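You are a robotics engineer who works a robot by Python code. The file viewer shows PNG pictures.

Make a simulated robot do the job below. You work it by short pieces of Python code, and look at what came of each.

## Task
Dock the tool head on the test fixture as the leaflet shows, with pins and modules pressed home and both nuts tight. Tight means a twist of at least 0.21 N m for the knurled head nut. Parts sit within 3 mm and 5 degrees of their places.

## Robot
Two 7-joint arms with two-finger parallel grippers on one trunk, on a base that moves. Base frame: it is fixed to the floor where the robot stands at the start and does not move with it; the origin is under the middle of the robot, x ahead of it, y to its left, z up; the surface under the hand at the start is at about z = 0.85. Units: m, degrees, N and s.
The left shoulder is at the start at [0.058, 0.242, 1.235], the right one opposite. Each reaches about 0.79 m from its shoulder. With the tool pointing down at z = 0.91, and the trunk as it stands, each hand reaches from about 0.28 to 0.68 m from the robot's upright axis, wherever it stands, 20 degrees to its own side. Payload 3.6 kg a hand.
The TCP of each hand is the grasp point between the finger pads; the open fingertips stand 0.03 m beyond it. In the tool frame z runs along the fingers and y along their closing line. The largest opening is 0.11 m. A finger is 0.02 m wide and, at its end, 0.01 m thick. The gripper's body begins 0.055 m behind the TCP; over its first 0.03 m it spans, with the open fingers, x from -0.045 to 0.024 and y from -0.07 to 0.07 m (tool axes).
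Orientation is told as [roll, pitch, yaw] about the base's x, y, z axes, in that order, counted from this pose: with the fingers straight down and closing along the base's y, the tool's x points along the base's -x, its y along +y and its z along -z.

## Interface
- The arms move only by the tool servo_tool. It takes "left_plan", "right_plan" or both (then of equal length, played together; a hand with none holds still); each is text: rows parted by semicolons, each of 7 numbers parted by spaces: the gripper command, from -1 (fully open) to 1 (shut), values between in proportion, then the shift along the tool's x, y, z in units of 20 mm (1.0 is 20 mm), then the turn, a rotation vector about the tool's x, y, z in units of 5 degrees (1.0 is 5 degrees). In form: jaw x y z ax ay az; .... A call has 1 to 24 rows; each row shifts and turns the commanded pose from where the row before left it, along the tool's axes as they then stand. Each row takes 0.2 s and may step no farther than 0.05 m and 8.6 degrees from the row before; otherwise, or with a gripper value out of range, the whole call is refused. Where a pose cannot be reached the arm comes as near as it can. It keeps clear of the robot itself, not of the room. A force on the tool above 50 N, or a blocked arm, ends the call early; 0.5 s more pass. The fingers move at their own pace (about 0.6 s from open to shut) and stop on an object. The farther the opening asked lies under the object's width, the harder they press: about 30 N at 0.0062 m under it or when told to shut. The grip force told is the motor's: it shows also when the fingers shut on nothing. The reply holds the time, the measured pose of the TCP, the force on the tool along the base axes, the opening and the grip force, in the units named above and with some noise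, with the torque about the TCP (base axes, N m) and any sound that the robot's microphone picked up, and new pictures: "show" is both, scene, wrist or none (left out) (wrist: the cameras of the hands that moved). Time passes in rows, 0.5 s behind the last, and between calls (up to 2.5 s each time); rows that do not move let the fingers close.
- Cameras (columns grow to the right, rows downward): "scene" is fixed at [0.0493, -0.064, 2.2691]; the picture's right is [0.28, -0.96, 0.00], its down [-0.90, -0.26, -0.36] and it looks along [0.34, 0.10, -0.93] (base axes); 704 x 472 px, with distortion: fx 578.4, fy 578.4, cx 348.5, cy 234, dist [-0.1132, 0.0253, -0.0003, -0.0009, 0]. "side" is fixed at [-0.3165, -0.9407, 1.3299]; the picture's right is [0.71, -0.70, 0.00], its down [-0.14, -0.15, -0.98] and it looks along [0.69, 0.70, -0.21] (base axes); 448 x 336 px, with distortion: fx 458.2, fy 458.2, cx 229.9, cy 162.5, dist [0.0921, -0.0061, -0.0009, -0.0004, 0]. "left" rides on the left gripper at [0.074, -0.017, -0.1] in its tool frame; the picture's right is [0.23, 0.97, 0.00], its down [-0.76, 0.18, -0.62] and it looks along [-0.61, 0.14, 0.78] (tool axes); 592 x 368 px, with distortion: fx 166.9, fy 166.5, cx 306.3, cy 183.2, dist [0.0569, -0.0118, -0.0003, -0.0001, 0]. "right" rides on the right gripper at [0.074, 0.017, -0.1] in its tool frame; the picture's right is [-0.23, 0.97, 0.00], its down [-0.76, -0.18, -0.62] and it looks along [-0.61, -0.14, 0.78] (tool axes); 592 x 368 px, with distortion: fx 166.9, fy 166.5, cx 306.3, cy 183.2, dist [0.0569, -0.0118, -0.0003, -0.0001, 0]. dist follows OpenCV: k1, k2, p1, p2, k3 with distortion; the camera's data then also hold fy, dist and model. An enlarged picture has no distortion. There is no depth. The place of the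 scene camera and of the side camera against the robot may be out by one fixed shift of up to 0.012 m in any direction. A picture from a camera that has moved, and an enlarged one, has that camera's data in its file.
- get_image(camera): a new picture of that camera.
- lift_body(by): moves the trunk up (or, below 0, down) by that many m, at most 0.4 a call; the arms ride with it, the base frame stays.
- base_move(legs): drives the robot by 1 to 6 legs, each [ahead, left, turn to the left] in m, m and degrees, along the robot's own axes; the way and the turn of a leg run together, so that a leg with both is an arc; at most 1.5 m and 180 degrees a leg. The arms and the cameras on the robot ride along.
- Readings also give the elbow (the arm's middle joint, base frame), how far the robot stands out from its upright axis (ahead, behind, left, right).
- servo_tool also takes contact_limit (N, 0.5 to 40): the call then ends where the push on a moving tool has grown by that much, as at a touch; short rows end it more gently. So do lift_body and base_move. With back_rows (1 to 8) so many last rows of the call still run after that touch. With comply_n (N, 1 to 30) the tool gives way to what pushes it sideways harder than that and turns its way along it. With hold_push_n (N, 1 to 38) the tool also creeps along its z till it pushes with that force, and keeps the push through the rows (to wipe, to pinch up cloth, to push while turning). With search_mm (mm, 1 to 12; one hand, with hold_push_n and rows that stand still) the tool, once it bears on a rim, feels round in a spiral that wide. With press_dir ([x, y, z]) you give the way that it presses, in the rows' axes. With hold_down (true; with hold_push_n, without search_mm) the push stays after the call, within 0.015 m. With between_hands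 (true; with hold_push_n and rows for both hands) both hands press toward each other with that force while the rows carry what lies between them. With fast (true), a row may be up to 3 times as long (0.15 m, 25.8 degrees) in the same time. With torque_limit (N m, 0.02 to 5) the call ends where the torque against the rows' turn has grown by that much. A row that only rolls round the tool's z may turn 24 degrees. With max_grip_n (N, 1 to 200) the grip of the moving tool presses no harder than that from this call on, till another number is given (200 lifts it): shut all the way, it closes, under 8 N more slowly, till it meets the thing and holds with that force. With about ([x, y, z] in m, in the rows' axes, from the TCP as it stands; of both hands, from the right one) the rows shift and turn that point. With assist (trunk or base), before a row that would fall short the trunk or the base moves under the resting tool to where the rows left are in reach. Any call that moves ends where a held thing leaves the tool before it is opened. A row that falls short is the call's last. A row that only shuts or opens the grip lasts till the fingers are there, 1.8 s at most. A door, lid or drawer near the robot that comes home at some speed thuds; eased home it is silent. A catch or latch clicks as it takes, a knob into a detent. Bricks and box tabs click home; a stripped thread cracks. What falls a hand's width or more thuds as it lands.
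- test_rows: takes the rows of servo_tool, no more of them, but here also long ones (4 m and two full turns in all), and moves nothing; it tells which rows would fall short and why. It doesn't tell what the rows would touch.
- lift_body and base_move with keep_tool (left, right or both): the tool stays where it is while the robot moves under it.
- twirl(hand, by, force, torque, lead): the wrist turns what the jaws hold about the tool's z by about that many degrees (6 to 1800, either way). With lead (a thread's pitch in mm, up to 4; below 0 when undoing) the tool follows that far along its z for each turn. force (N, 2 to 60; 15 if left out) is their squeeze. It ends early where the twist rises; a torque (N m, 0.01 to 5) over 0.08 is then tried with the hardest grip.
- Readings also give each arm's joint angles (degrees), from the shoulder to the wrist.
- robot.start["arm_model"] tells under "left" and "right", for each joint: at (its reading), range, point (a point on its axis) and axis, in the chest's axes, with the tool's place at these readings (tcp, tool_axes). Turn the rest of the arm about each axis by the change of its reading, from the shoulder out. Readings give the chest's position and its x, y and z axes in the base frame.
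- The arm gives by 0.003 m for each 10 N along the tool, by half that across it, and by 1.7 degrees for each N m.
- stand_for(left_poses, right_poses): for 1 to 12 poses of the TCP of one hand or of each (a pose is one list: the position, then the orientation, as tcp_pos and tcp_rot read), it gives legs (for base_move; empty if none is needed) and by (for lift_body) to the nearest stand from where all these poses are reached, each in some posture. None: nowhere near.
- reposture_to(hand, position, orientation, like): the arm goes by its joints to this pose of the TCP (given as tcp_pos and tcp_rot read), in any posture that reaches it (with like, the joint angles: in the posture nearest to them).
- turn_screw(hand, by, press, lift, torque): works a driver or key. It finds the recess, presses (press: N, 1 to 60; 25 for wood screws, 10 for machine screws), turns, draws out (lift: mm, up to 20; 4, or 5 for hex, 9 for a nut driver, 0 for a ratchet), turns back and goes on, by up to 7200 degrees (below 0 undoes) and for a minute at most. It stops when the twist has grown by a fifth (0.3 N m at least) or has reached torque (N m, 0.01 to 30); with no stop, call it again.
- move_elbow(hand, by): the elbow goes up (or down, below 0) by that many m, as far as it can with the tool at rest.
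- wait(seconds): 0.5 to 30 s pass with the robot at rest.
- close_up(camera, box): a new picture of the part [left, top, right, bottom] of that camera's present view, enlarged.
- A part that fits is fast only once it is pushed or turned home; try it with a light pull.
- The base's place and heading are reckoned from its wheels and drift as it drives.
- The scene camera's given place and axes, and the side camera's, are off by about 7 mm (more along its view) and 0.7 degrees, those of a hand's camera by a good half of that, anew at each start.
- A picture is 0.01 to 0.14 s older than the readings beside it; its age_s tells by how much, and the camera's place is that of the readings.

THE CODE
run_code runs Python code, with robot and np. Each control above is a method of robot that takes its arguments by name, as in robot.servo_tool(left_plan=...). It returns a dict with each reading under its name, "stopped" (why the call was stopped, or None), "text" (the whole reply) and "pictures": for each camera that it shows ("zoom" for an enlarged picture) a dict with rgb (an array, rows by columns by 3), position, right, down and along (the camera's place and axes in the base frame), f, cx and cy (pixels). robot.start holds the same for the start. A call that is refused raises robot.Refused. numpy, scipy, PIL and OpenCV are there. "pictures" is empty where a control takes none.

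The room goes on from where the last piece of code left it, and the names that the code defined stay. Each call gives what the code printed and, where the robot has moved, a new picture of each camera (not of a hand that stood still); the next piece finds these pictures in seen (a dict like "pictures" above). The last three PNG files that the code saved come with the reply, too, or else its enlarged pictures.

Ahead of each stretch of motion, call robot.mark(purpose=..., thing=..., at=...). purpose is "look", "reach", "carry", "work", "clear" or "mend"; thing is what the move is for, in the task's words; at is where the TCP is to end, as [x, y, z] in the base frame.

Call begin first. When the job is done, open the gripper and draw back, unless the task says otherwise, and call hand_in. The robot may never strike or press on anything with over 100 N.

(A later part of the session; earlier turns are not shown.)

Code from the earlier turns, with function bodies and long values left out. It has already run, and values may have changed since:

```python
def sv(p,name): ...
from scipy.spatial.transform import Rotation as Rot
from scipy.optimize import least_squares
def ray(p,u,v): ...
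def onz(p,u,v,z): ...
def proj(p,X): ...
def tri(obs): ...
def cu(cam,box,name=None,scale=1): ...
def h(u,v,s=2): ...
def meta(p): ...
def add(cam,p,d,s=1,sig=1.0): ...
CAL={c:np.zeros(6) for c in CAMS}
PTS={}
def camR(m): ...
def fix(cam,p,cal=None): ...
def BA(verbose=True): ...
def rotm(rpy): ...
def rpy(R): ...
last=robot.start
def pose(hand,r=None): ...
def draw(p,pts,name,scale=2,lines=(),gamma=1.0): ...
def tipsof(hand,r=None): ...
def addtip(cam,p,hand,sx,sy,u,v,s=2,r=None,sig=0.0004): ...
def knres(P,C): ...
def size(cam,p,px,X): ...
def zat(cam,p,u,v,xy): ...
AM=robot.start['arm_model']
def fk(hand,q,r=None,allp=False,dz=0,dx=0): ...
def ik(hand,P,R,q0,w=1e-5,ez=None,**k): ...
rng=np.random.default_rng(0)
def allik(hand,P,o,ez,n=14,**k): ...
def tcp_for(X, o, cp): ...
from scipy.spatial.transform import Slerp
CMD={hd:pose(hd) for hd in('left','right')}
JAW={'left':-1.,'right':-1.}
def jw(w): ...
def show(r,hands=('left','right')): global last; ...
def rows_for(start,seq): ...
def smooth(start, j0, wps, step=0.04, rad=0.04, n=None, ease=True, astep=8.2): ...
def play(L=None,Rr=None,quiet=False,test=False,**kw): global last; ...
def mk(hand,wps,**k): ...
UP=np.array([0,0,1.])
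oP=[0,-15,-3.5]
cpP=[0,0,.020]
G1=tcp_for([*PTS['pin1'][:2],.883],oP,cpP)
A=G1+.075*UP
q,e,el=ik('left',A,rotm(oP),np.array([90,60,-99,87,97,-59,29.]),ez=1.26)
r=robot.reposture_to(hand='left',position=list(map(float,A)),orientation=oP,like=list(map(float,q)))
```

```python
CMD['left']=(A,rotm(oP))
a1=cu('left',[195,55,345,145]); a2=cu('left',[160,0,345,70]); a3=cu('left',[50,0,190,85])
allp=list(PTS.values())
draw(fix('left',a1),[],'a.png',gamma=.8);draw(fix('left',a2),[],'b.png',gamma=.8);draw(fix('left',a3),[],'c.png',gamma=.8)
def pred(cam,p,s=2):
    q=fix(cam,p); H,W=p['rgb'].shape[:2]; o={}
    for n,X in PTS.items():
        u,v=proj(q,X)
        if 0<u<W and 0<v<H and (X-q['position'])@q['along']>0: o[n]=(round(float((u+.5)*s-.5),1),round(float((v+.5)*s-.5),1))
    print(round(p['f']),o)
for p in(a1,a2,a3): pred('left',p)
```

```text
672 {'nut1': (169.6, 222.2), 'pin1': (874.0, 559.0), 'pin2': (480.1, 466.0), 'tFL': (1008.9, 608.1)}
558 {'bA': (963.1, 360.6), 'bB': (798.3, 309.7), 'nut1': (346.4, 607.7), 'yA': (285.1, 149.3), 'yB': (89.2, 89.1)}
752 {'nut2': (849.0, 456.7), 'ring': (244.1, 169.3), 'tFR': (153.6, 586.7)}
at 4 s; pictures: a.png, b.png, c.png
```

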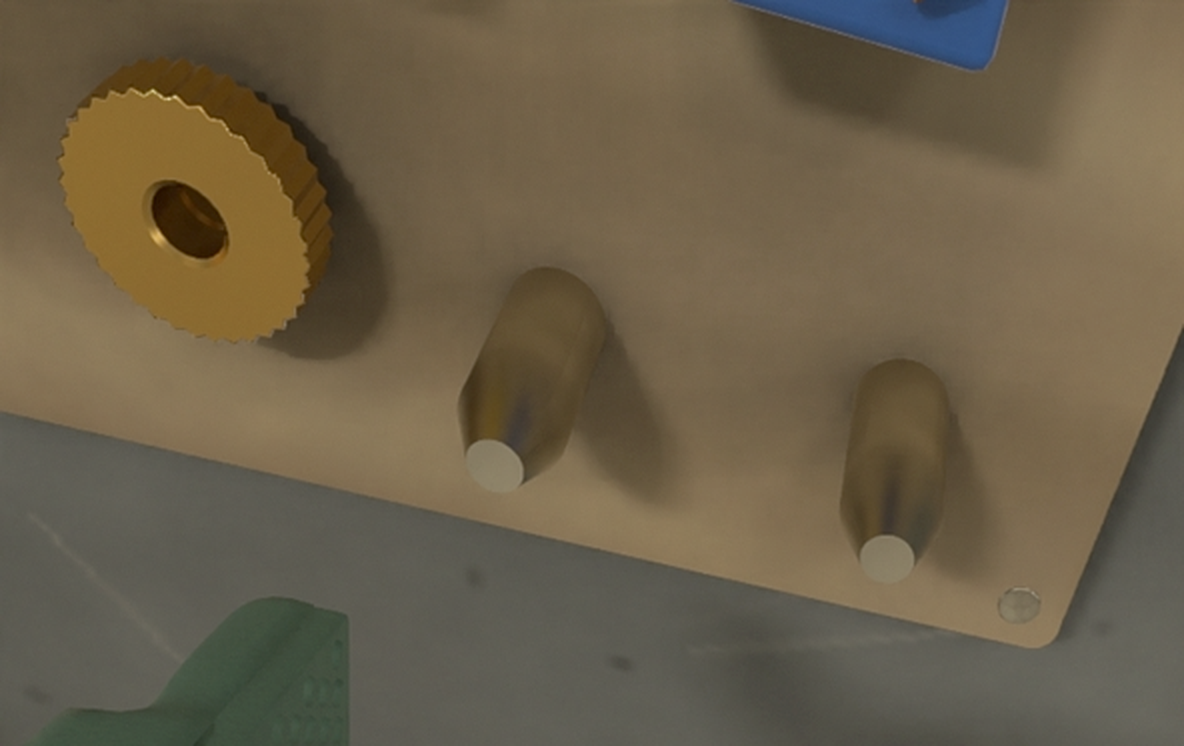

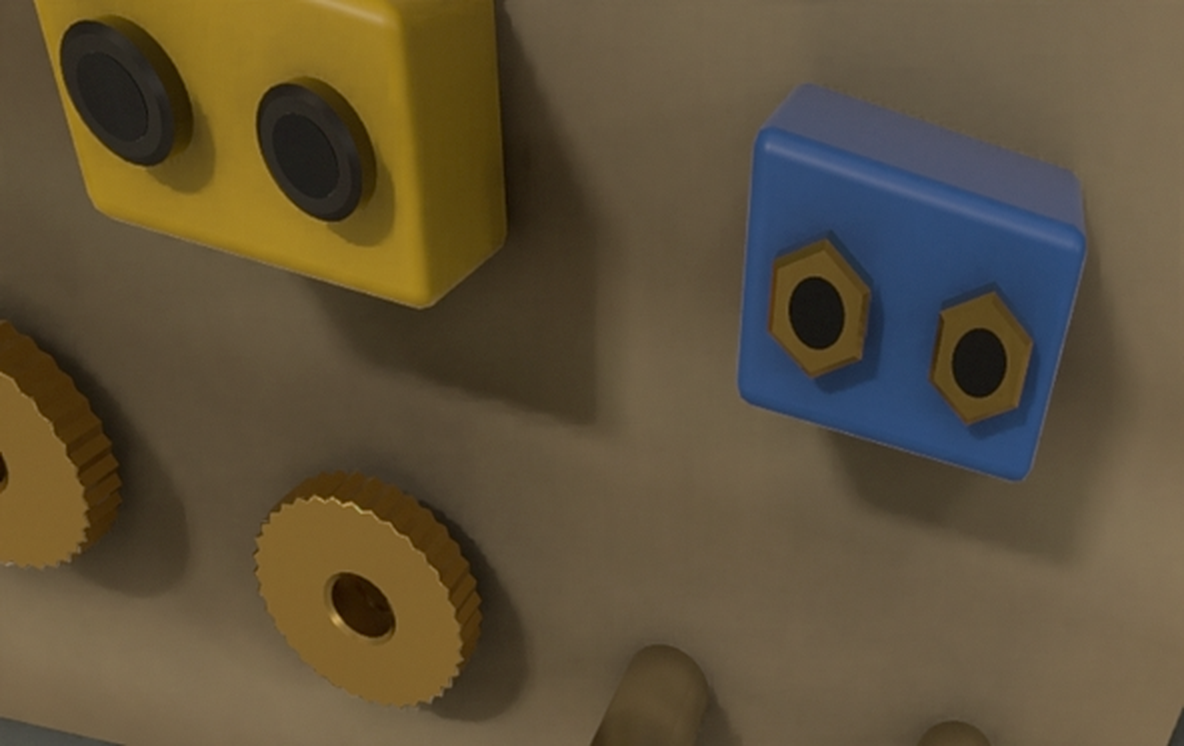

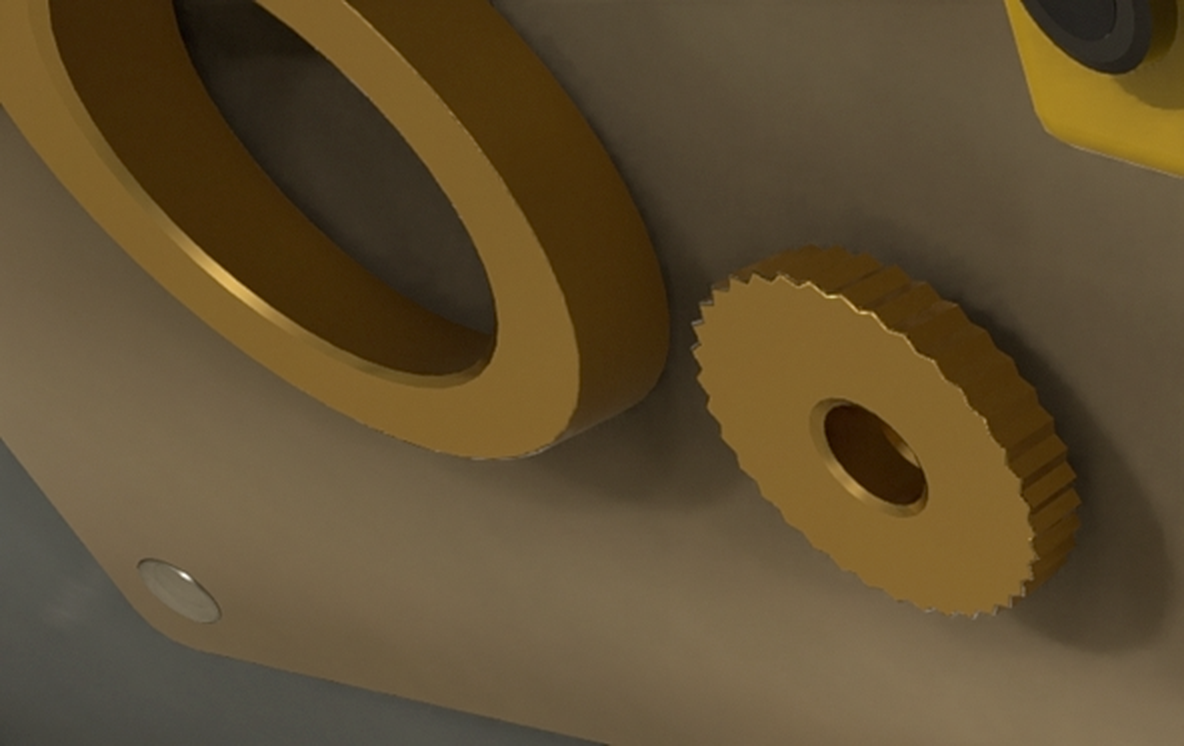

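```python
add('left',a1,dict(nut1=(185.5,223),pin1=(886.5,558.5),pin2=(494.5,465.5),tFL=(1019.5,605)),2)
add('left',a2,dict(bA=(979.5,363),bB=(817,313),yA=(306,155),yB=(112,96),nut1=(360,607)),2)
add('left',a3,dict(nut2=(868.5,457),tFR=(179,591)),2,1.5)
BA(['pin1','pin2','nut1','nut2','ring','hL','hR','cen','tFL','bA','yA']); print(knres(PTS,CAL).round(1).T)
```

```text
scene [-3.7 -2.1 -6.7] [ 0.42 -0.07 -0.11] sd [2.3 2.4 1.8] [0.1  0.1  0.09]
side [-7.4  4.2 -3.4] [-0.4  -0.14  0.07] sd [2.  2.2 3.3] [0.1  0.09 0.12]
left [ 1.1  1.2 -0.3] [ 0.27  0.39 -0.09] sd [0.3 0.4 0.5] [0.09 0.08 0.11]
right [-0.6 -3.4 -1.5] [-0.38 -0.5   0.14] sd [0.4 0.4 0.5] [0.13 0.1  0.08]
bA [0.4733 0.4307 0.9019] sd [0.5 0.4 0.8] res [0.2 0.4 0.6 0.6 0.2]
cen [ 0.5289 -0.0087  0.9338] sd [0.9 0.7 0.9] res [0.7 0.5]
hL [0.5741 0.0366 0.9338] sd [0.9 0.7 0.9] res [0.2 0.4 0.4]
hR [ 0.5681 -0.059   0.9338] sd [1.  0.8 0.9] res [0.2 0.5 0.8]
nut1 [0.5245 0.3449 0.8796] sd [0.6 0.4 0.7] res [0.1 0.2 0.1 1.  0.2 0.5]
nut2 [0.5137 0.2944 0.8796] sd [0.6 0.4 0.7] res [0.4 0.3 0.4 0.2]
pin1 [0.538 0.438 0.903] sd [0.6 0.4 0.8] res [0.6 0.8 0.5 1.1 0.1]
pin2 [0.5351 0.3879 0.903 ] sd [0.6 0.4 0.8] res [0.6 0.2 0.2 0.6 0.1]
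ring [0.4998 0.2485 0.8789] sd [0.7 0.6 1. ] res [0.4 0.6 0.3]
tFL [0.5679 0.4637 0.8648] sd [0.7 0.5 0.8] res [0.8 1.2 1.  0.6]
yA [0.4692 0.3602 0.9016] sd [0.5 0.4 0.7] res [0.6 0.9 0.2 1.5 0.2]
cost 28.562767704333112 101
[[ 0.6  0.6 -0.  -0.8 -0.7  0.6 -0.1 -0.3  0.3  0.1 -1.1  0.4]
 [-0.6  1.2 -1.1  0.5 -1.2  0.3 -0.6  1.2 -0.7  1.2 -0.8 -0.6]]
at 4 s; pictures: none, as the robot has not moved
```

```python
RP=rotm(oP)
G1=tcp_for([*PTS['pin1'][:2],.882],oP,cpP)
P0=CMD['left'][0]
seq=[(np.r_[P0[:2]+(G1-P0)[:2]*min(1,t*3),P0[2]+(G1-P0)[2]*t],RP,jw(.030)) for t in (.05,.14,.27,.44,.63,.8,.93,1)]
seq+=[(G1,RP,jw(.030)),(G1,RP,1.)]
r=play(seq)
b1=cu('left',[240,110,380,230]); draw(fix('left',b1),[PTS['pin1']]+tipsof('left'),'a.png',gamma=.8)
```

```text
t 6.3 stopped: None
left [0.5349, 0.4377, 0.9006] [-0.2, -15.0, -3.4] F [0.1, -0.5, 0.5] T [-0.03, -0.01, 0.0] open 0.0127 grip 30.5 q [95.8, 60.4, -118.3, 81.4, 103.6, -55.2, 34.4]
  > left_mean force: [0.02, -0.41, -0.42]
  > right_mean force: [0.06, -0.18, 0.06]
  > left joints allow a turn about the tool's z of: [200.0, -140.0]
  err left [ 2.  -0.6 -0.7] [-0.19  0.01  0.05]
at 6 s; pictures: scene, left, side, a.png
```

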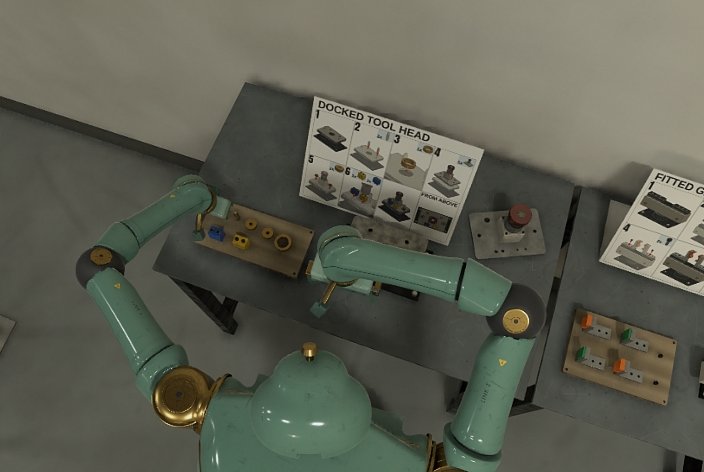

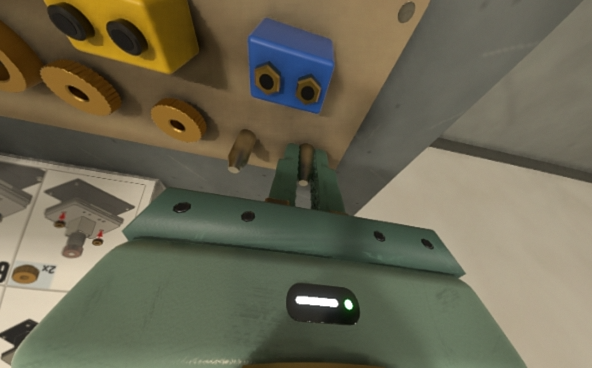

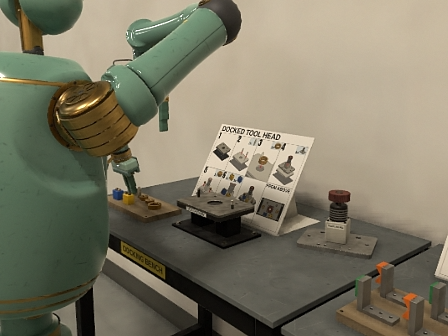

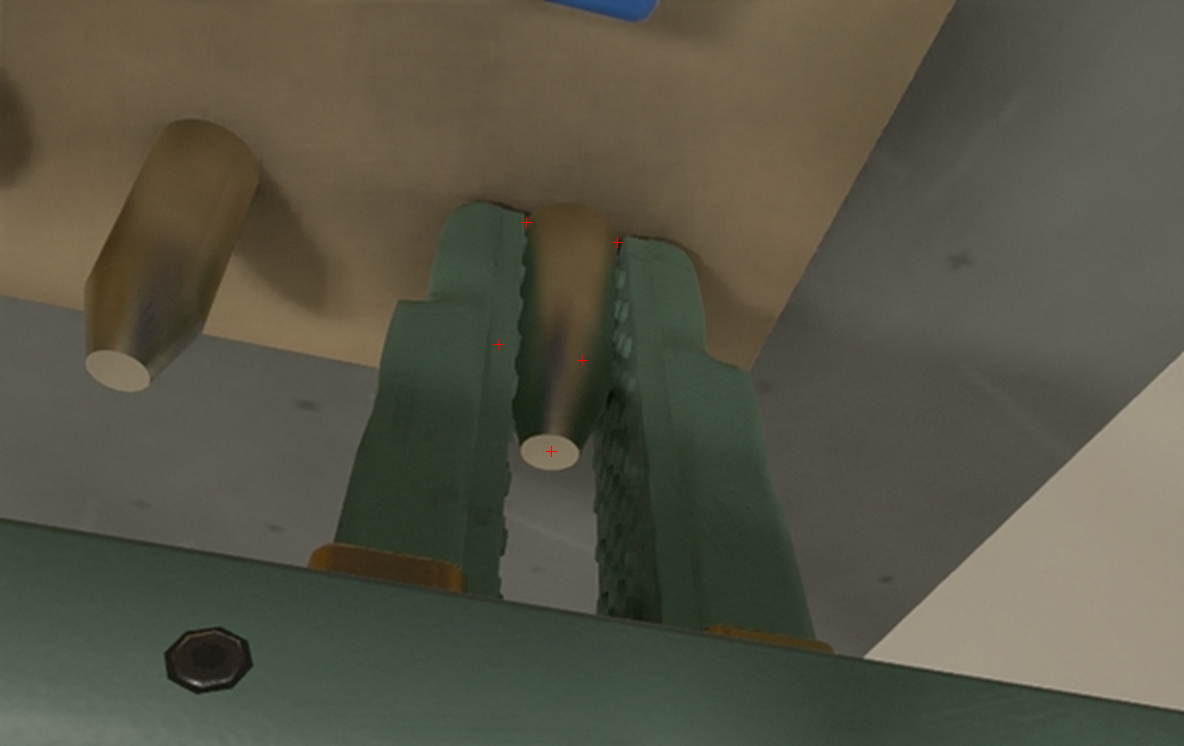

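```python
add('left',b1,dict(pin2=(118,370.5)),2)
b2=cu('left',[140,55,340,160]); draw(fix('left',b2),[],'a.png',gamma=.8); pred('left',b2)
P,R=pose('left'); pin_top_t=R.T@(PTS['pin1']-P); pin_ax_t=R.T@UP; print(pin_top_t,pin_ax_t)
sh_t=pin_top_t-.038*pin_ax_t
oL=[0,-15,-18]; RL=rotm(oL)
H1=tcp_for(PTS['hL']+.024*UP,oL,sh_t)
oH=[0,-30,20.9]; cpH=[0,0,.010]
GH=tcp_for([*PTS['Htop'][:2],.981],oH,cpH)
c=CMD['left'][0]
sL=[(c+UP*d,RP,1.) for d in(.004,.012,.024)]
sL+=smooth((c+UP*.024,RP),1.,[(c+UP*.11+[0,-.03,0],RP,1.),(H1+UP*.05,RL,1.),(H1,RL,1.)],step=.045,rad=[.06,.03])
sR=mk('right',[(GH+[-.10,.04,.16],rotm([0,-22,15]),jw(.09)),(GH+UP*.075,rotm(oH),jw(.09))],step=.045,rad=.08)
play(sL,sR,test=True); print(len(sL),len(sR),H1,GH)
```

```text
512 {'bA': (998.8, 275.6), 'bB': (749.4, 209.4), 'nut1': (212.0, 480.7), 'pin2': (539.7, 744.1)}
[-0.0036  0.0005 -0.0015] [-0.2588 -0.0034 -0.9659]
16 every row is in reach
16 14 [0.571  0.037  0.9934] [ 0.6915 -0.3119  0.9897]
at 6 s; pictures: scene, side, a.png
```

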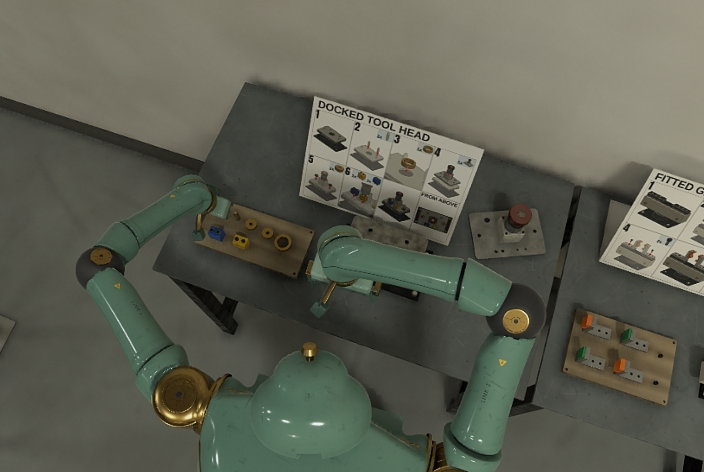

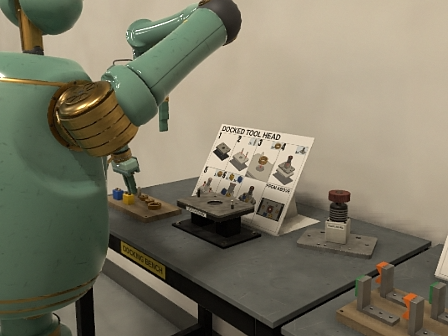

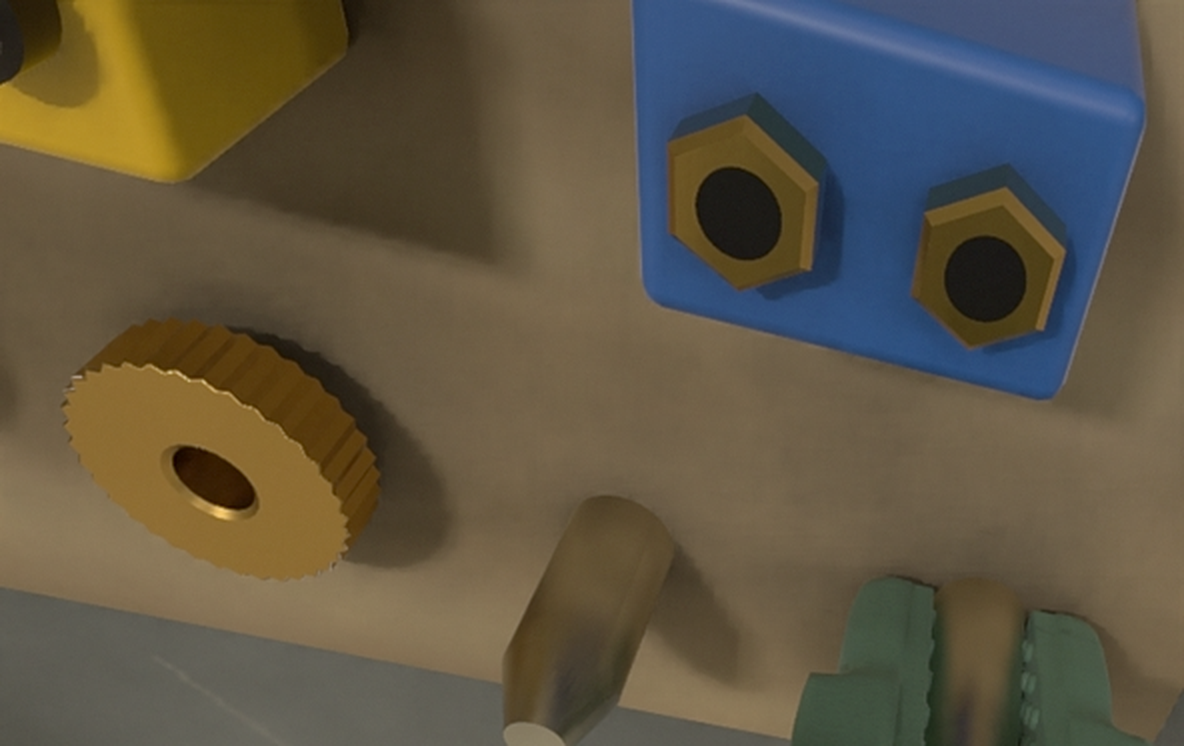

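```python
add('left',b2,dict(bA=(985.5,279.5),bB=(738.5,214),nut1=(210.5,482.5)),2)
BA(['pin1','pin2','nut1','nut2','ring','hL','hR','cen','tFL','bA','yA']); print(knres(PTS,CAL).round(1).T)
robot.mark(purpose='carry',thing='first pin',at=list(map(float,H1-.024*UP)))
r=play(sL,sR)
c1=cu('left',[255,105,365,200]); draw(fix('left',c1),[],'a.png',gamma=.8); pred('left',c1)
c2=cu('side',[195,168,245,206]); draw(fix('side',c2),[],'b.png',gamma=.8); pred('side',c2)
```

```text
scene [-4.7 -1.9 -7. ] [ 0.43 -0.02 -0.1 ] sd [2.3 2.4 1.8] [0.09 0.1  0.09]
side [-8.   4.4 -4.1] [-0.39 -0.1   0.04] sd [2.  2.1 3.2] [0.09 0.09 0.12]
left [ 1.3  1.1 -0.3] [ 0.24  0.31 -0.13] sd [0.3 0.3 0.5] [0.08 0.07 0.1 ]
right [-0.5 -3.4 -1.6] [-0.41 -0.55  0.15] sd [0.4 0.4 0.5] [0.12 0.1  0.07]
bA [0.4735 0.4302 0.902 ] sd [0.5 0.3 0.7] res [0.2 0.4 0.4 0.7 1.2 0.7]
cen [ 0.529  -0.009   0.9339] sd [0.9 0.7 0.8] res [0.7 0.6]
hL [0.5742 0.0363 0.9339] sd [0.9 0.7 0.8] res [0.3 0.4 0.4]
hR [ 0.5682 -0.0593  0.9339] sd [1.  0.7 0.8] res [0.2 0.6 0.8]
nut1 [0.5248 0.3446 0.8796] sd [0.5 0.4 0.6] res [0.  0.2 0.3 1.  0.4 0.6 0.7]
nut2 [0.5139 0.294  0.8796] sd [0.5 0.4 0.6] res [0.4 0.2 0.5 0.3]
pin1 [0.5383 0.4377 0.9028] sd [0.6 0.4 0.6] res [0.6 0.9 0.6 0.8 0.1]
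pin2 [0.5353 0.3875 0.9028] sd [0.6 0.3 0.6] res [0.6 0.3 0.3 0.2 0.4 0.7]
ring [0.5    0.2482 0.8789] sd [0.7 0.6 0.9] res [0.4 0.6 0.3]
tFL [0.5681 0.4633 0.8649] sd [0.7 0.4 0.7] res [0.8 1.2 1.3 0.7]
yA [0.4694 0.3599 0.9015] sd [0.4 0.3 0.6] res [0.5 0.9 0.1 1.5 0.1]
cost 32.48789356817785 105
[[ 0.5  0.5 -0.  -0.9 -0.6  0.7 -0.1 -0.3  0.   0.  -1.1  0.3]
 [-0.6  1.1 -1.   0.6 -1.2  0.3 -0.6  1.1 -0.6  1.1 -0.7 -0.6]]
t 10.5 stopped: None
left [0.572, 0.0377, 0.9933] [0.0, -14.9, -17.7] F [0.4, -1.6, -0.4] T [0.0, -0.03, 0.0] open 0.0127 grip 30.3 q [104.1, 12.1, -113.1, 77.4, 110.8, -71.2, 68.5]
right [0.6941, -0.3106, 1.0663] [0.1, -30.0, 21.0] F [0.5, -0.3, -0.3] T [0.02, -0.03, 0.01] open 0.0899 grip 0.0 q [91.8, 37.9, -81.1, 57.2, 106.0, -74.6, 18.4]
  > left joints allow a turn about the tool's z of: [240.0, -120.0]
  > right joints allow a turn about the tool's z of: [160.0, -190.0]
  err left [ 1.   0.7 -0.1] [0.03 0.1  0.3 ]
  err right [2.6 1.3 1.6] [0.08 0.03 0.15]
661 {'hL': (559.5, 208.6)}
4019 {'cen': (357.1, 605.8), 'hL': (371.6, 494.6), 'hR': (744.0, 620.7), 'stL': (75.9, 363.5), 'stR': (668.5, 559.3)}
at 11 s; pictures: scene, right, left, side, a.png, b.png
```

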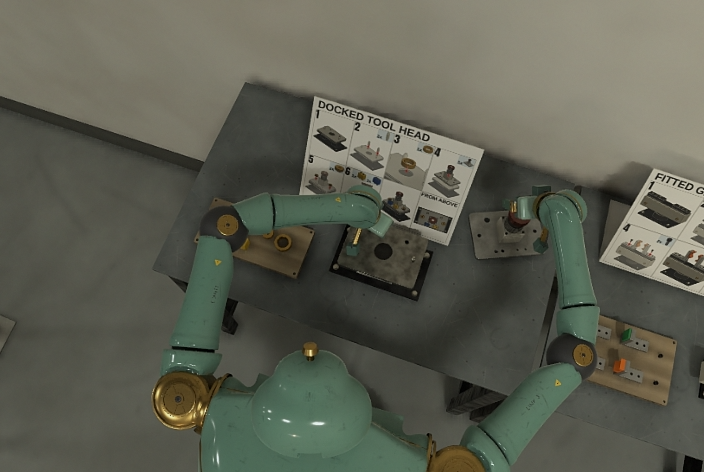

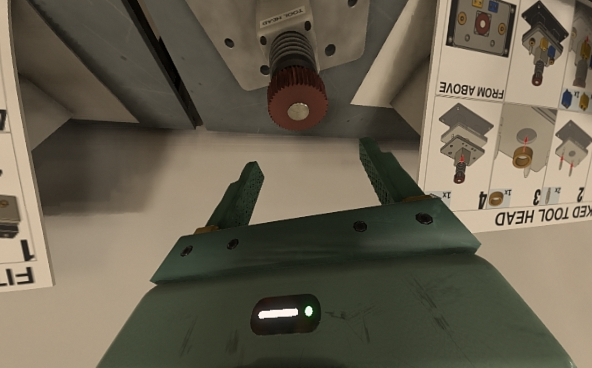

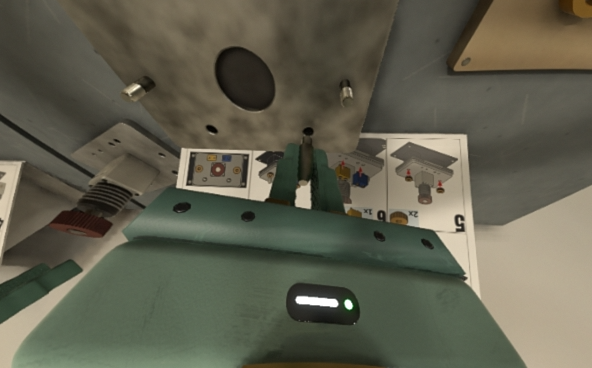

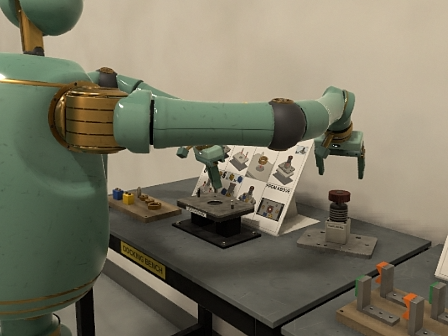

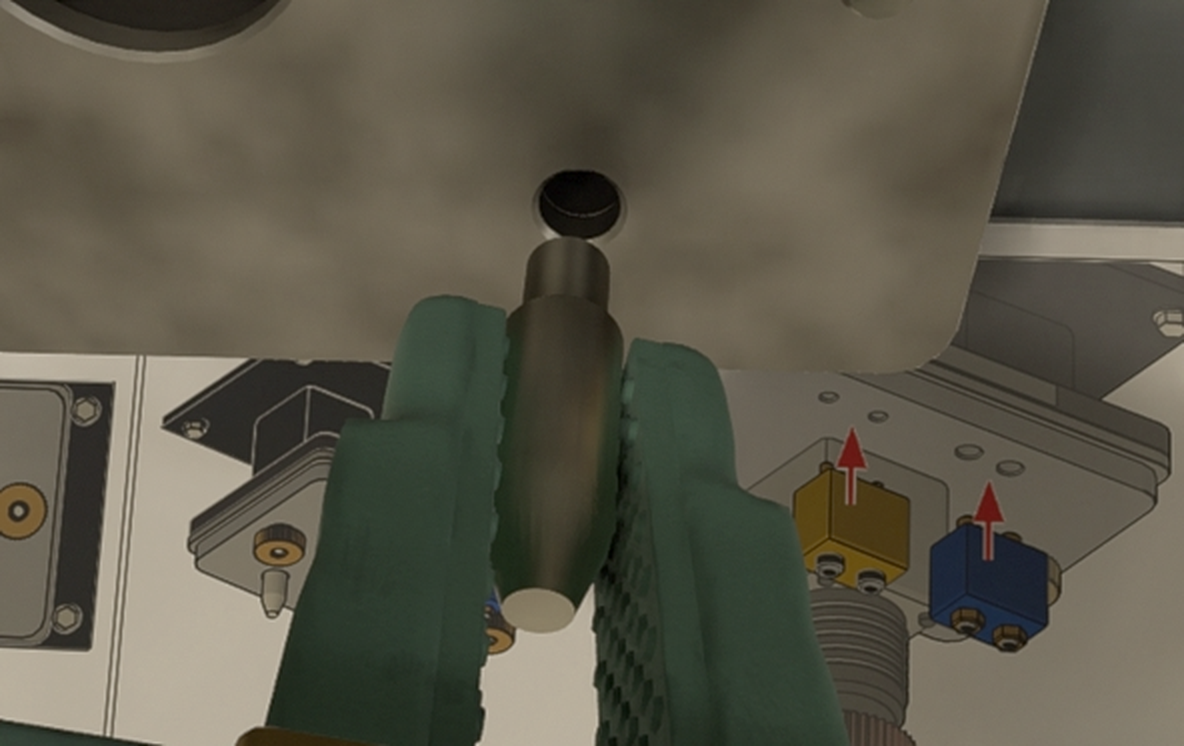

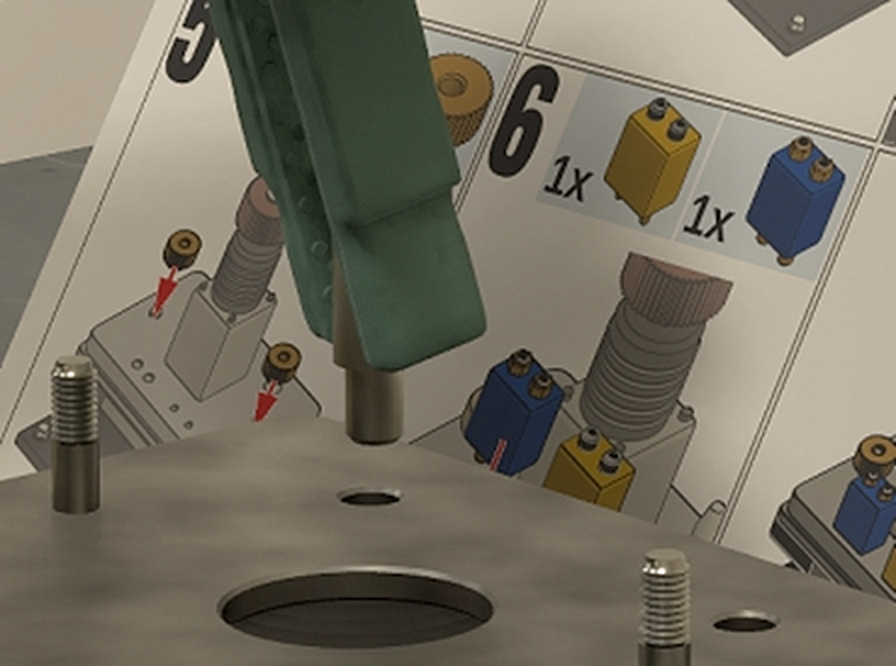

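```python
CAMT={}
for hd in('left','right'):
    p=robot.start['pictures'][hd]; P,R=pose(hd,robot.start)
    print(hd,R.T@(p['position']-P),(R.T@camR(p)).T.round(4).tolist())
P,R=pose('left')
for p in (c1,seen['left'],cu('left',[255,105,365,200])): print(p['position'],R.T@(p['position']-P),(R.T@camR(p)).T.round(4).tolist())
d1=cu('left',[110,35,290,145]); draw(fix('left',d1),[],'a.png',gamma=.8); pred('left',d1)
d2=cu('left',[320,30,490,140]); draw(fix('left',d2),[],'b.png',gamma=.8); pred('left',d2)
d3=cu('scene',[325,215,440,305]); draw(fix('scene',d3),[],'c.png',gamma=.8); pred('scene',d3)
print((proj(fix('left',c1),np.array([P+R@pin_top_t,P+R@(pin_top_t-.05*pin_ax_t)]))+.5)*2-.5)
print((proj(fix('side',c2),np.array([P+R@(pin_top_t-.05*pin_ax_t)]))+.5)*2-.5)
```

```text
left [ 0.0719 -0.0173 -0.1007] [[0.2254, 0.9743, -0.0], [-0.7622, 0.1763, -0.6229], [-0.6069, 0.1405, 0.7823]]
right [ 0.0722  0.0174 -0.1009] [[-0.2254, 0.9743, -0.0004], [-0.7616, -0.1765, -0.6235], [-0.6075, -0.1402, 0.7818]]
[0.4742 0.052  1.0713] [ 0.0742 -0.0161 -0.1005] [[0.2271, 0.9739, 0.0029], [-0.7596, 0.179, -0.6252], [-0.6094, 0.1398, 0.7804]]
[0.4742 0.052  1.0713] [ 0.0742 -0.0161 -0.1005] [[0.2271, 0.9739, 0.0029], [-0.7596, 0.179, -0.6252], [-0.6094, 0.1398, 0.7804]]
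[0.4742 0.052  1.0713] [ 0.0742 -0.0161 -0.1005] [[0.2271, 0.9739, 0.0029], [-0.7596, 0.179, -0.6252], [-0.6094, 0.1398, 0.7804]]
580 {'cen': (862.5, 320.4), 'hR': (632.8, 628.7), 'stR': (88.3, 432.2), 'HbA': (40.2, 717.6), 'HbB': (5.4, 738.8), 'lBR': (468.8, 622.8)}
584 {'stL': (188.8, 476.0), 'tFR': (975.6, 227.6)}
3030 {'boNL': (213.4, 541.6), 'boNR': (1038.9, 823.0), 'cen': (709.1, 381.5), 'hL': (574.7, 159.8), 'hR': (957.8, 287.6), 'stL': (407.1, 240.3), 'stR': (1031.4, 447.4), 'lBR': (1384.3, 324.9)}
[[530.0142 609.6821]
 [563.1253 275.2404]]
[[370.4043 426.1294]]
at 11 s; pictures: a.png, b.png, c.png
```

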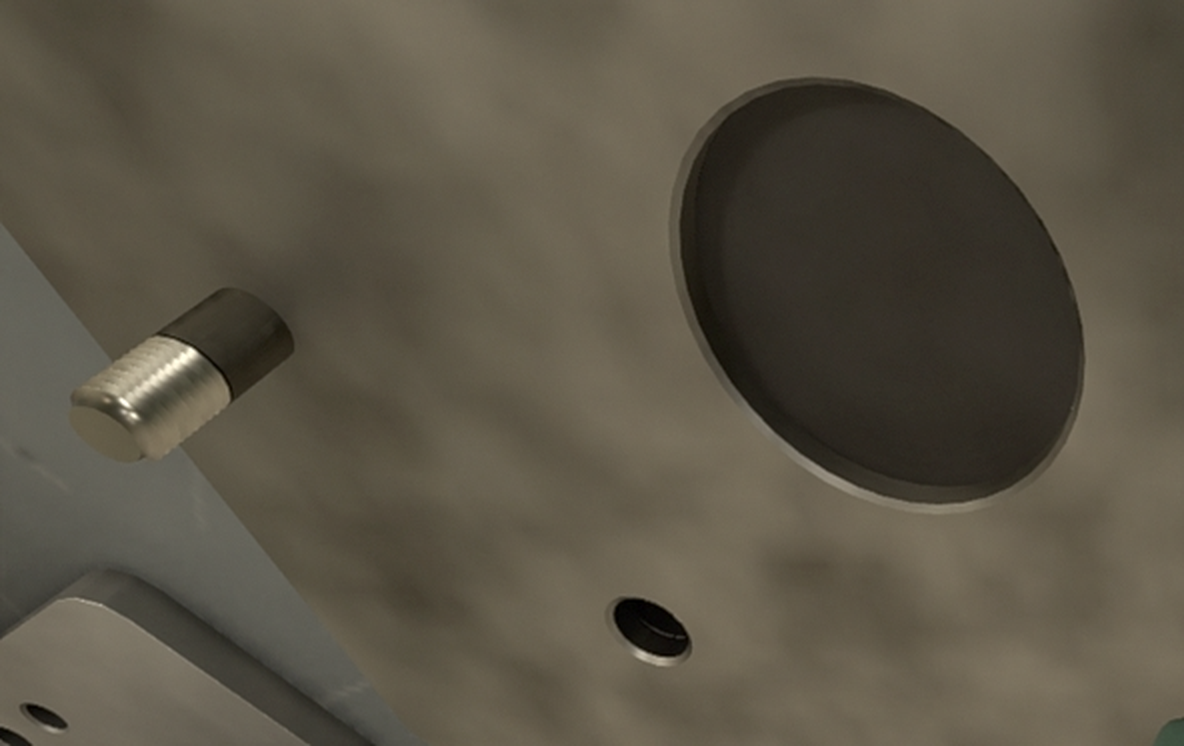

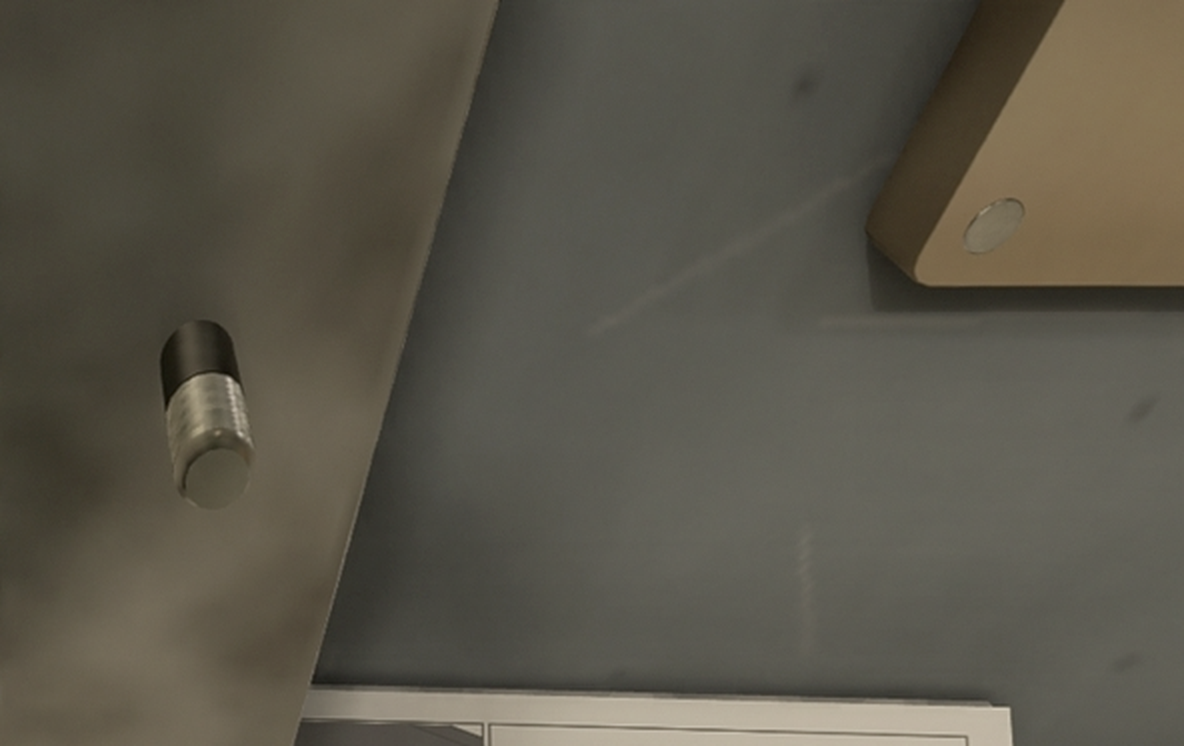

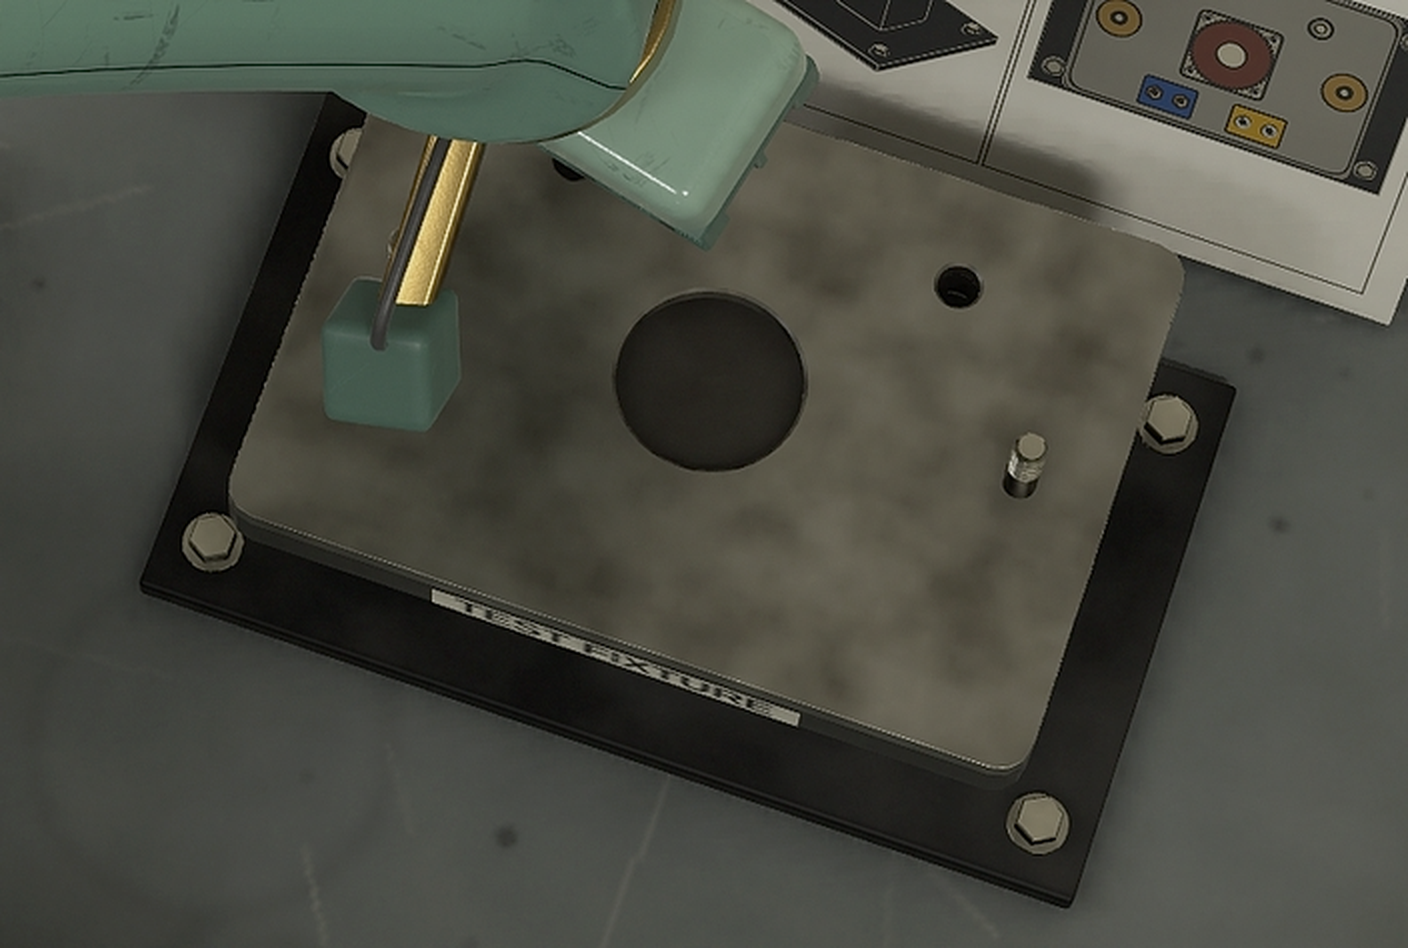

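```python
r=robot.wait(seconds=.5); show(r); print(r['robot x, y, heading'],r['chest position'],r['chest axes'])
for hd in('left','right'):
    P,R=pose(hd); p=cu(hd,[255,105,365,200]); print(p['position'],R.T@(p['position']-P),(R.T@camR(p)).T.round(4).tolist())
    Pf,Rf=fk(hd,r[hd+'_joint angles']); print('fk',Pf,rpy(Rf))
c1b=cu('left',[255,105,365,200]); draw(fix('left',c1b),[],'a.png',gamma=.8); pred('left',c1b)
print(a1['position'],b1['position'],b2['position'])
for p,(P,o) in((a1,([0.5334,0.4367,0.9772],[-0.1,-15.1,-3.5])),(b1,([0.5349,0.4377,0.9006],[-0.2,-15.0,-3.4])),(b2,([0.5349,0.4377,0.9006],[-0.2,-15.0,-3.4]))): print(rotm(o).T@(p['position']-P))
```

```text
t 11.0 stopped: None
left [0.572, 0.0377, 0.9933] [0.0, -14.9, -17.7] F [0.1, -0.2, 0.0] T [-0.02, 0.01, -0.02] open 0.0127 grip 29.6 q [104.2, 12.1, -113.1, 77.4, 110.8, -71.3, 68.5]
right [0.6941, -0.3107, 1.0663] [0.1, -30.0, 21.0] F [0.6, -0.5, -0.5] T [-0.04, -0.04, 0.01] open 0.0899 grip 0.1 q [91.8, 37.9, -81.1, 57.2, 106.0, -74.6, 18.4]
  > left_mean force: [0.06, 0.07, -0.44]
  > right_mean force: [-0.12, -0.18, 0.08]
[-0.0018, 0.0021, -0.2] [0.0383, 0.0008, 1.2339] [[0.9941, 0.0, -0.1085], [0.0, 1.0, 0.0001], [0.1085, -0.0001, 0.9941]]
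[0.4743 0.052  1.0713] [ 0.0741 -0.0161 -0.1004] [[0.2273, 0.9738, 0.0027], [-0.7595, 0.179, -0.6253], [-0.6094, 0.1401, 0.7804]]
fk [0.5697 0.0384 0.9935] [ -0.077  -15.0582 -17.6632]
[ 0.5813 -0.3343  1.1147] [ 0.0743  0.0186 -0.0988] [[-0.2267, 0.974, -0.0005], [-0.7617, -0.1777, -0.623], [-0.6069, -0.1409, 0.7822]]
fk [ 0.6914 -0.3098  1.0651] [  0.236  -30.0364  20.9267]
661 {'hL': (559.1, 207.8)}
[0.4353 0.4268 1.0554] [0.4374 0.4264 0.9781] [0.4374 0.4264 0.9781]
[ 0.0736 -0.016  -0.1008]
[ 0.0733 -0.0174 -0.0998]
[ 0.0733 -0.0174 -0.0998]
at 11 s; pictures: scene, side, a.png
```

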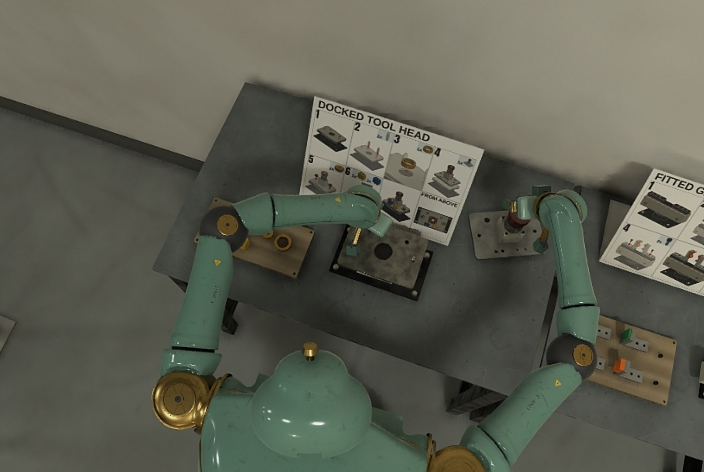

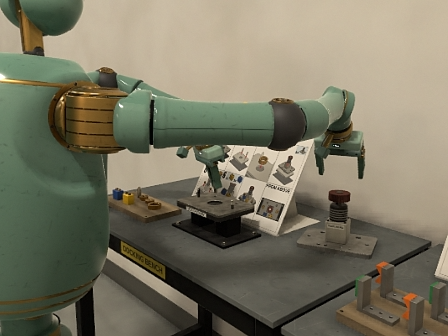

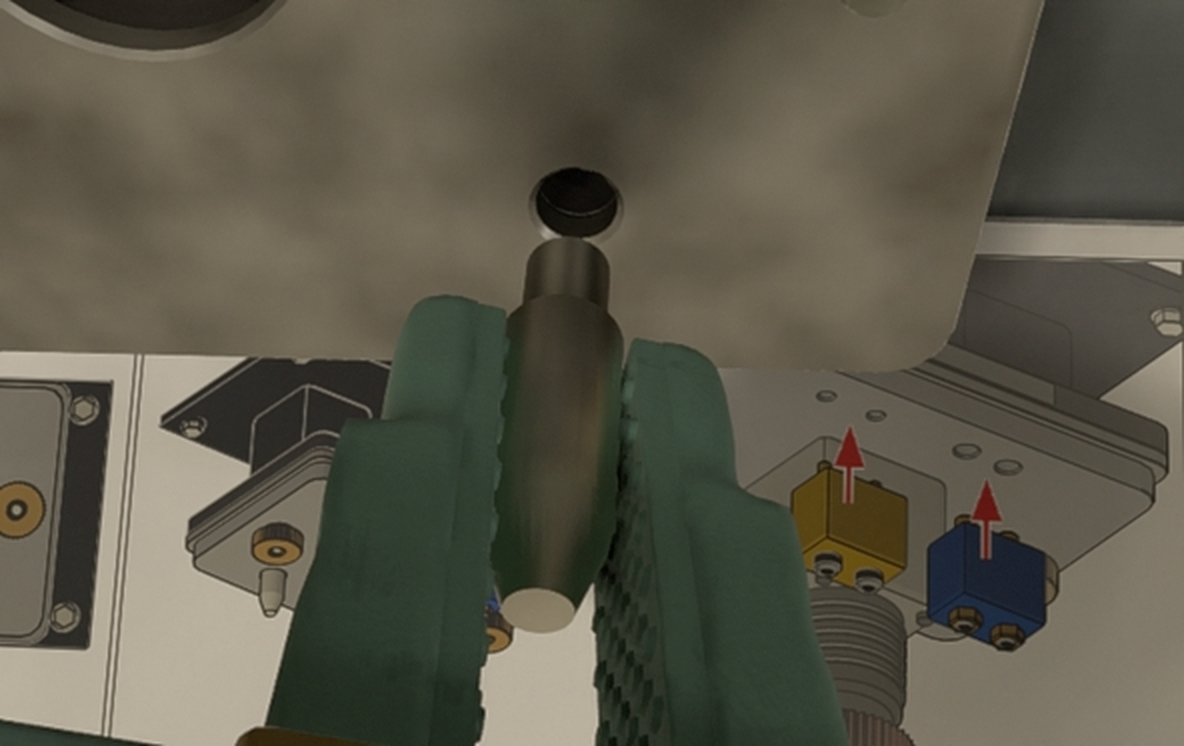

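```python
robot.mark(purpose='work',thing='first pin',at=list(map(float,H1-.024*UP)))
c,Rc=CMD['left']; d=np.array([-.0009,.0005,0])
seq=[(c+d-UP*z,Rc,1.) for z in (.003,.007,.010,.012,.014,.017,.020,.022,.024,.026)]
r=play(seq,contact_limit=6)
c2=cu('side',[195,175,245,213]); draw(fix('side',c2),[],'b.png',gamma=.8)
```

```text
t 13.2 stopped: stopped in row 8 (left hand): the force on the tool changed by as much as was asked; the commanded pose now lies on the row's line, as far along as the tool got
left [0.5703, 0.0372, 0.975] [-0.2, -14.8, -17.8] F [-1.5, -0.6, -4.2] T [0.0, 0.09, 0.0] open 0.0127 grip 29.8 q [102.2, 11.8, -113.5, 76.6, 108.9, -70.0, 68.3]
  > left joints allow a turn about the tool's z of: [240.0, -120.0]
  > stopped in row 8 (left hand): the force on the tool changed by as much as was asked; the commanded pose now lies on the row's line, as far along as the tool got
  err left [ 0.2 -0.3  7.6] [-0.12  0.25  0.15]
at 13 s; pictures: scene, left, side, b.png
```

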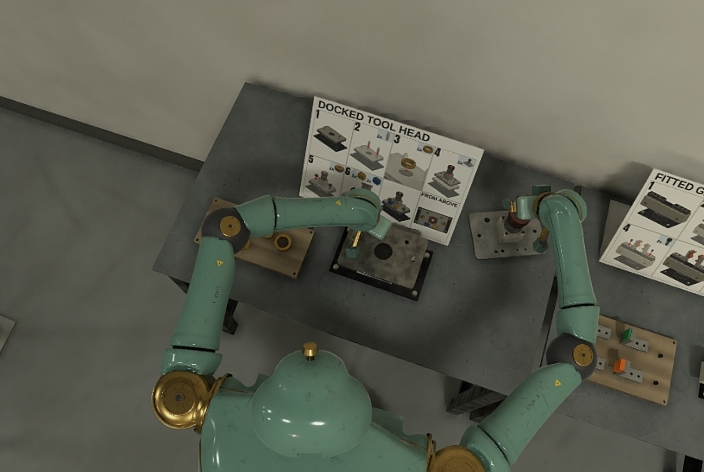

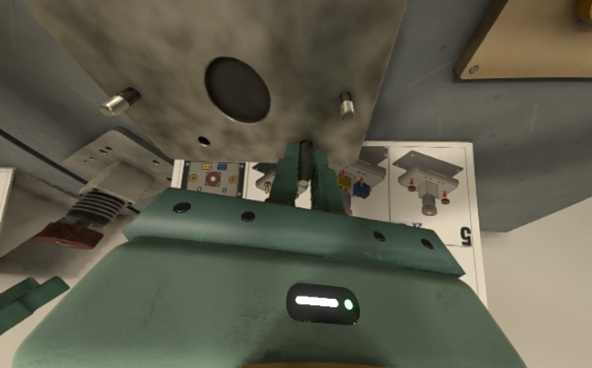

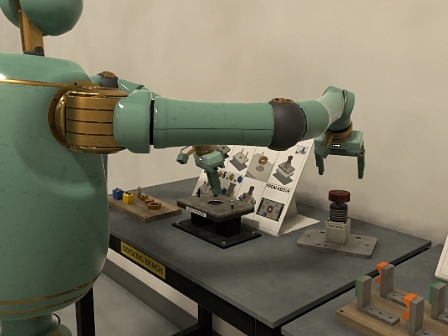

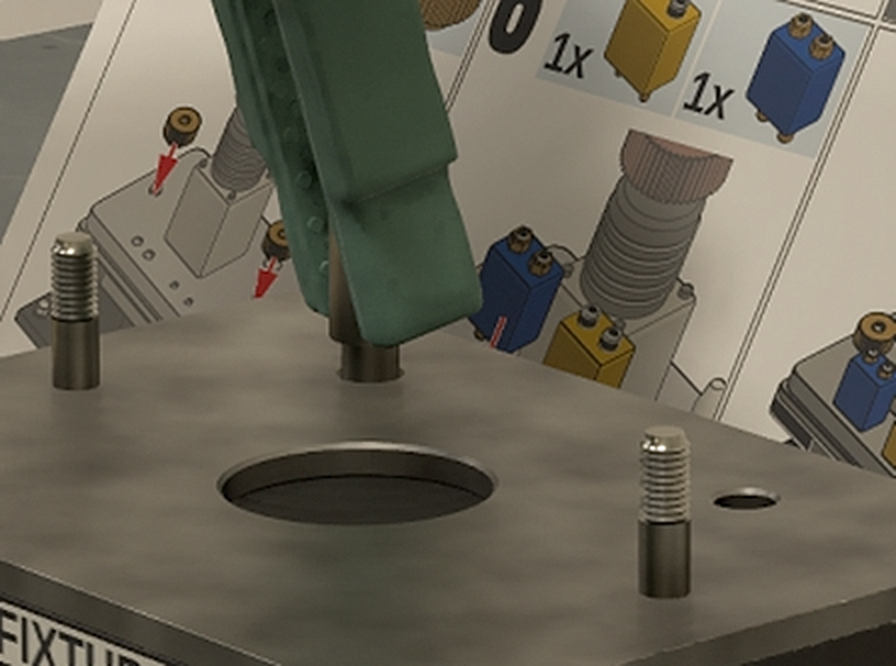

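```python
def press(hand,N,rows=8,**k):
    c,Rc=CMD[hand]; seq=[(c,Rc,JAW[hand])]*rows
    a={'L':seq} if hand=='left' else {'Rr':seq}
    return play(**a,hold_push_n=N,press_dir=list(map(float,Rc.T@(-UP))),**k)
r=press('left',28,8)
c2=cu('side',[195,175,245,213]); draw(fix('side',c2),[],'b.png',gamma=.8)
c1=cu('left',[255,105,365,200]); draw(fix('left',c1),[],'a.png',gamma=.8)
```

```text
t 14.9 stopped: None
left [0.5708, 0.0376, 0.9688] [-0.2, -15.5, -17.6] F [-3.6, 0.3, 28.2] T [0.07, 0.1, -0.02] open 0.0127 grip 30.4 q [101.0, 11.7, -113.5, 76.2, 107.0, -68.8, 68.4]
  > left_mean force: [-2.78, 0.54, 16.17]
  > right_mean force: [0.06, 0.07, -0.14]
  > left joints allow a turn about the tool's z of: [240.0, -120.0]
  > heard: snap
  err left [ 0.5  0.4 -6.2] [-0.21 -0.67  0.2 ]
at 15 s; pictures: scene, left, side, b.png, a.png
```

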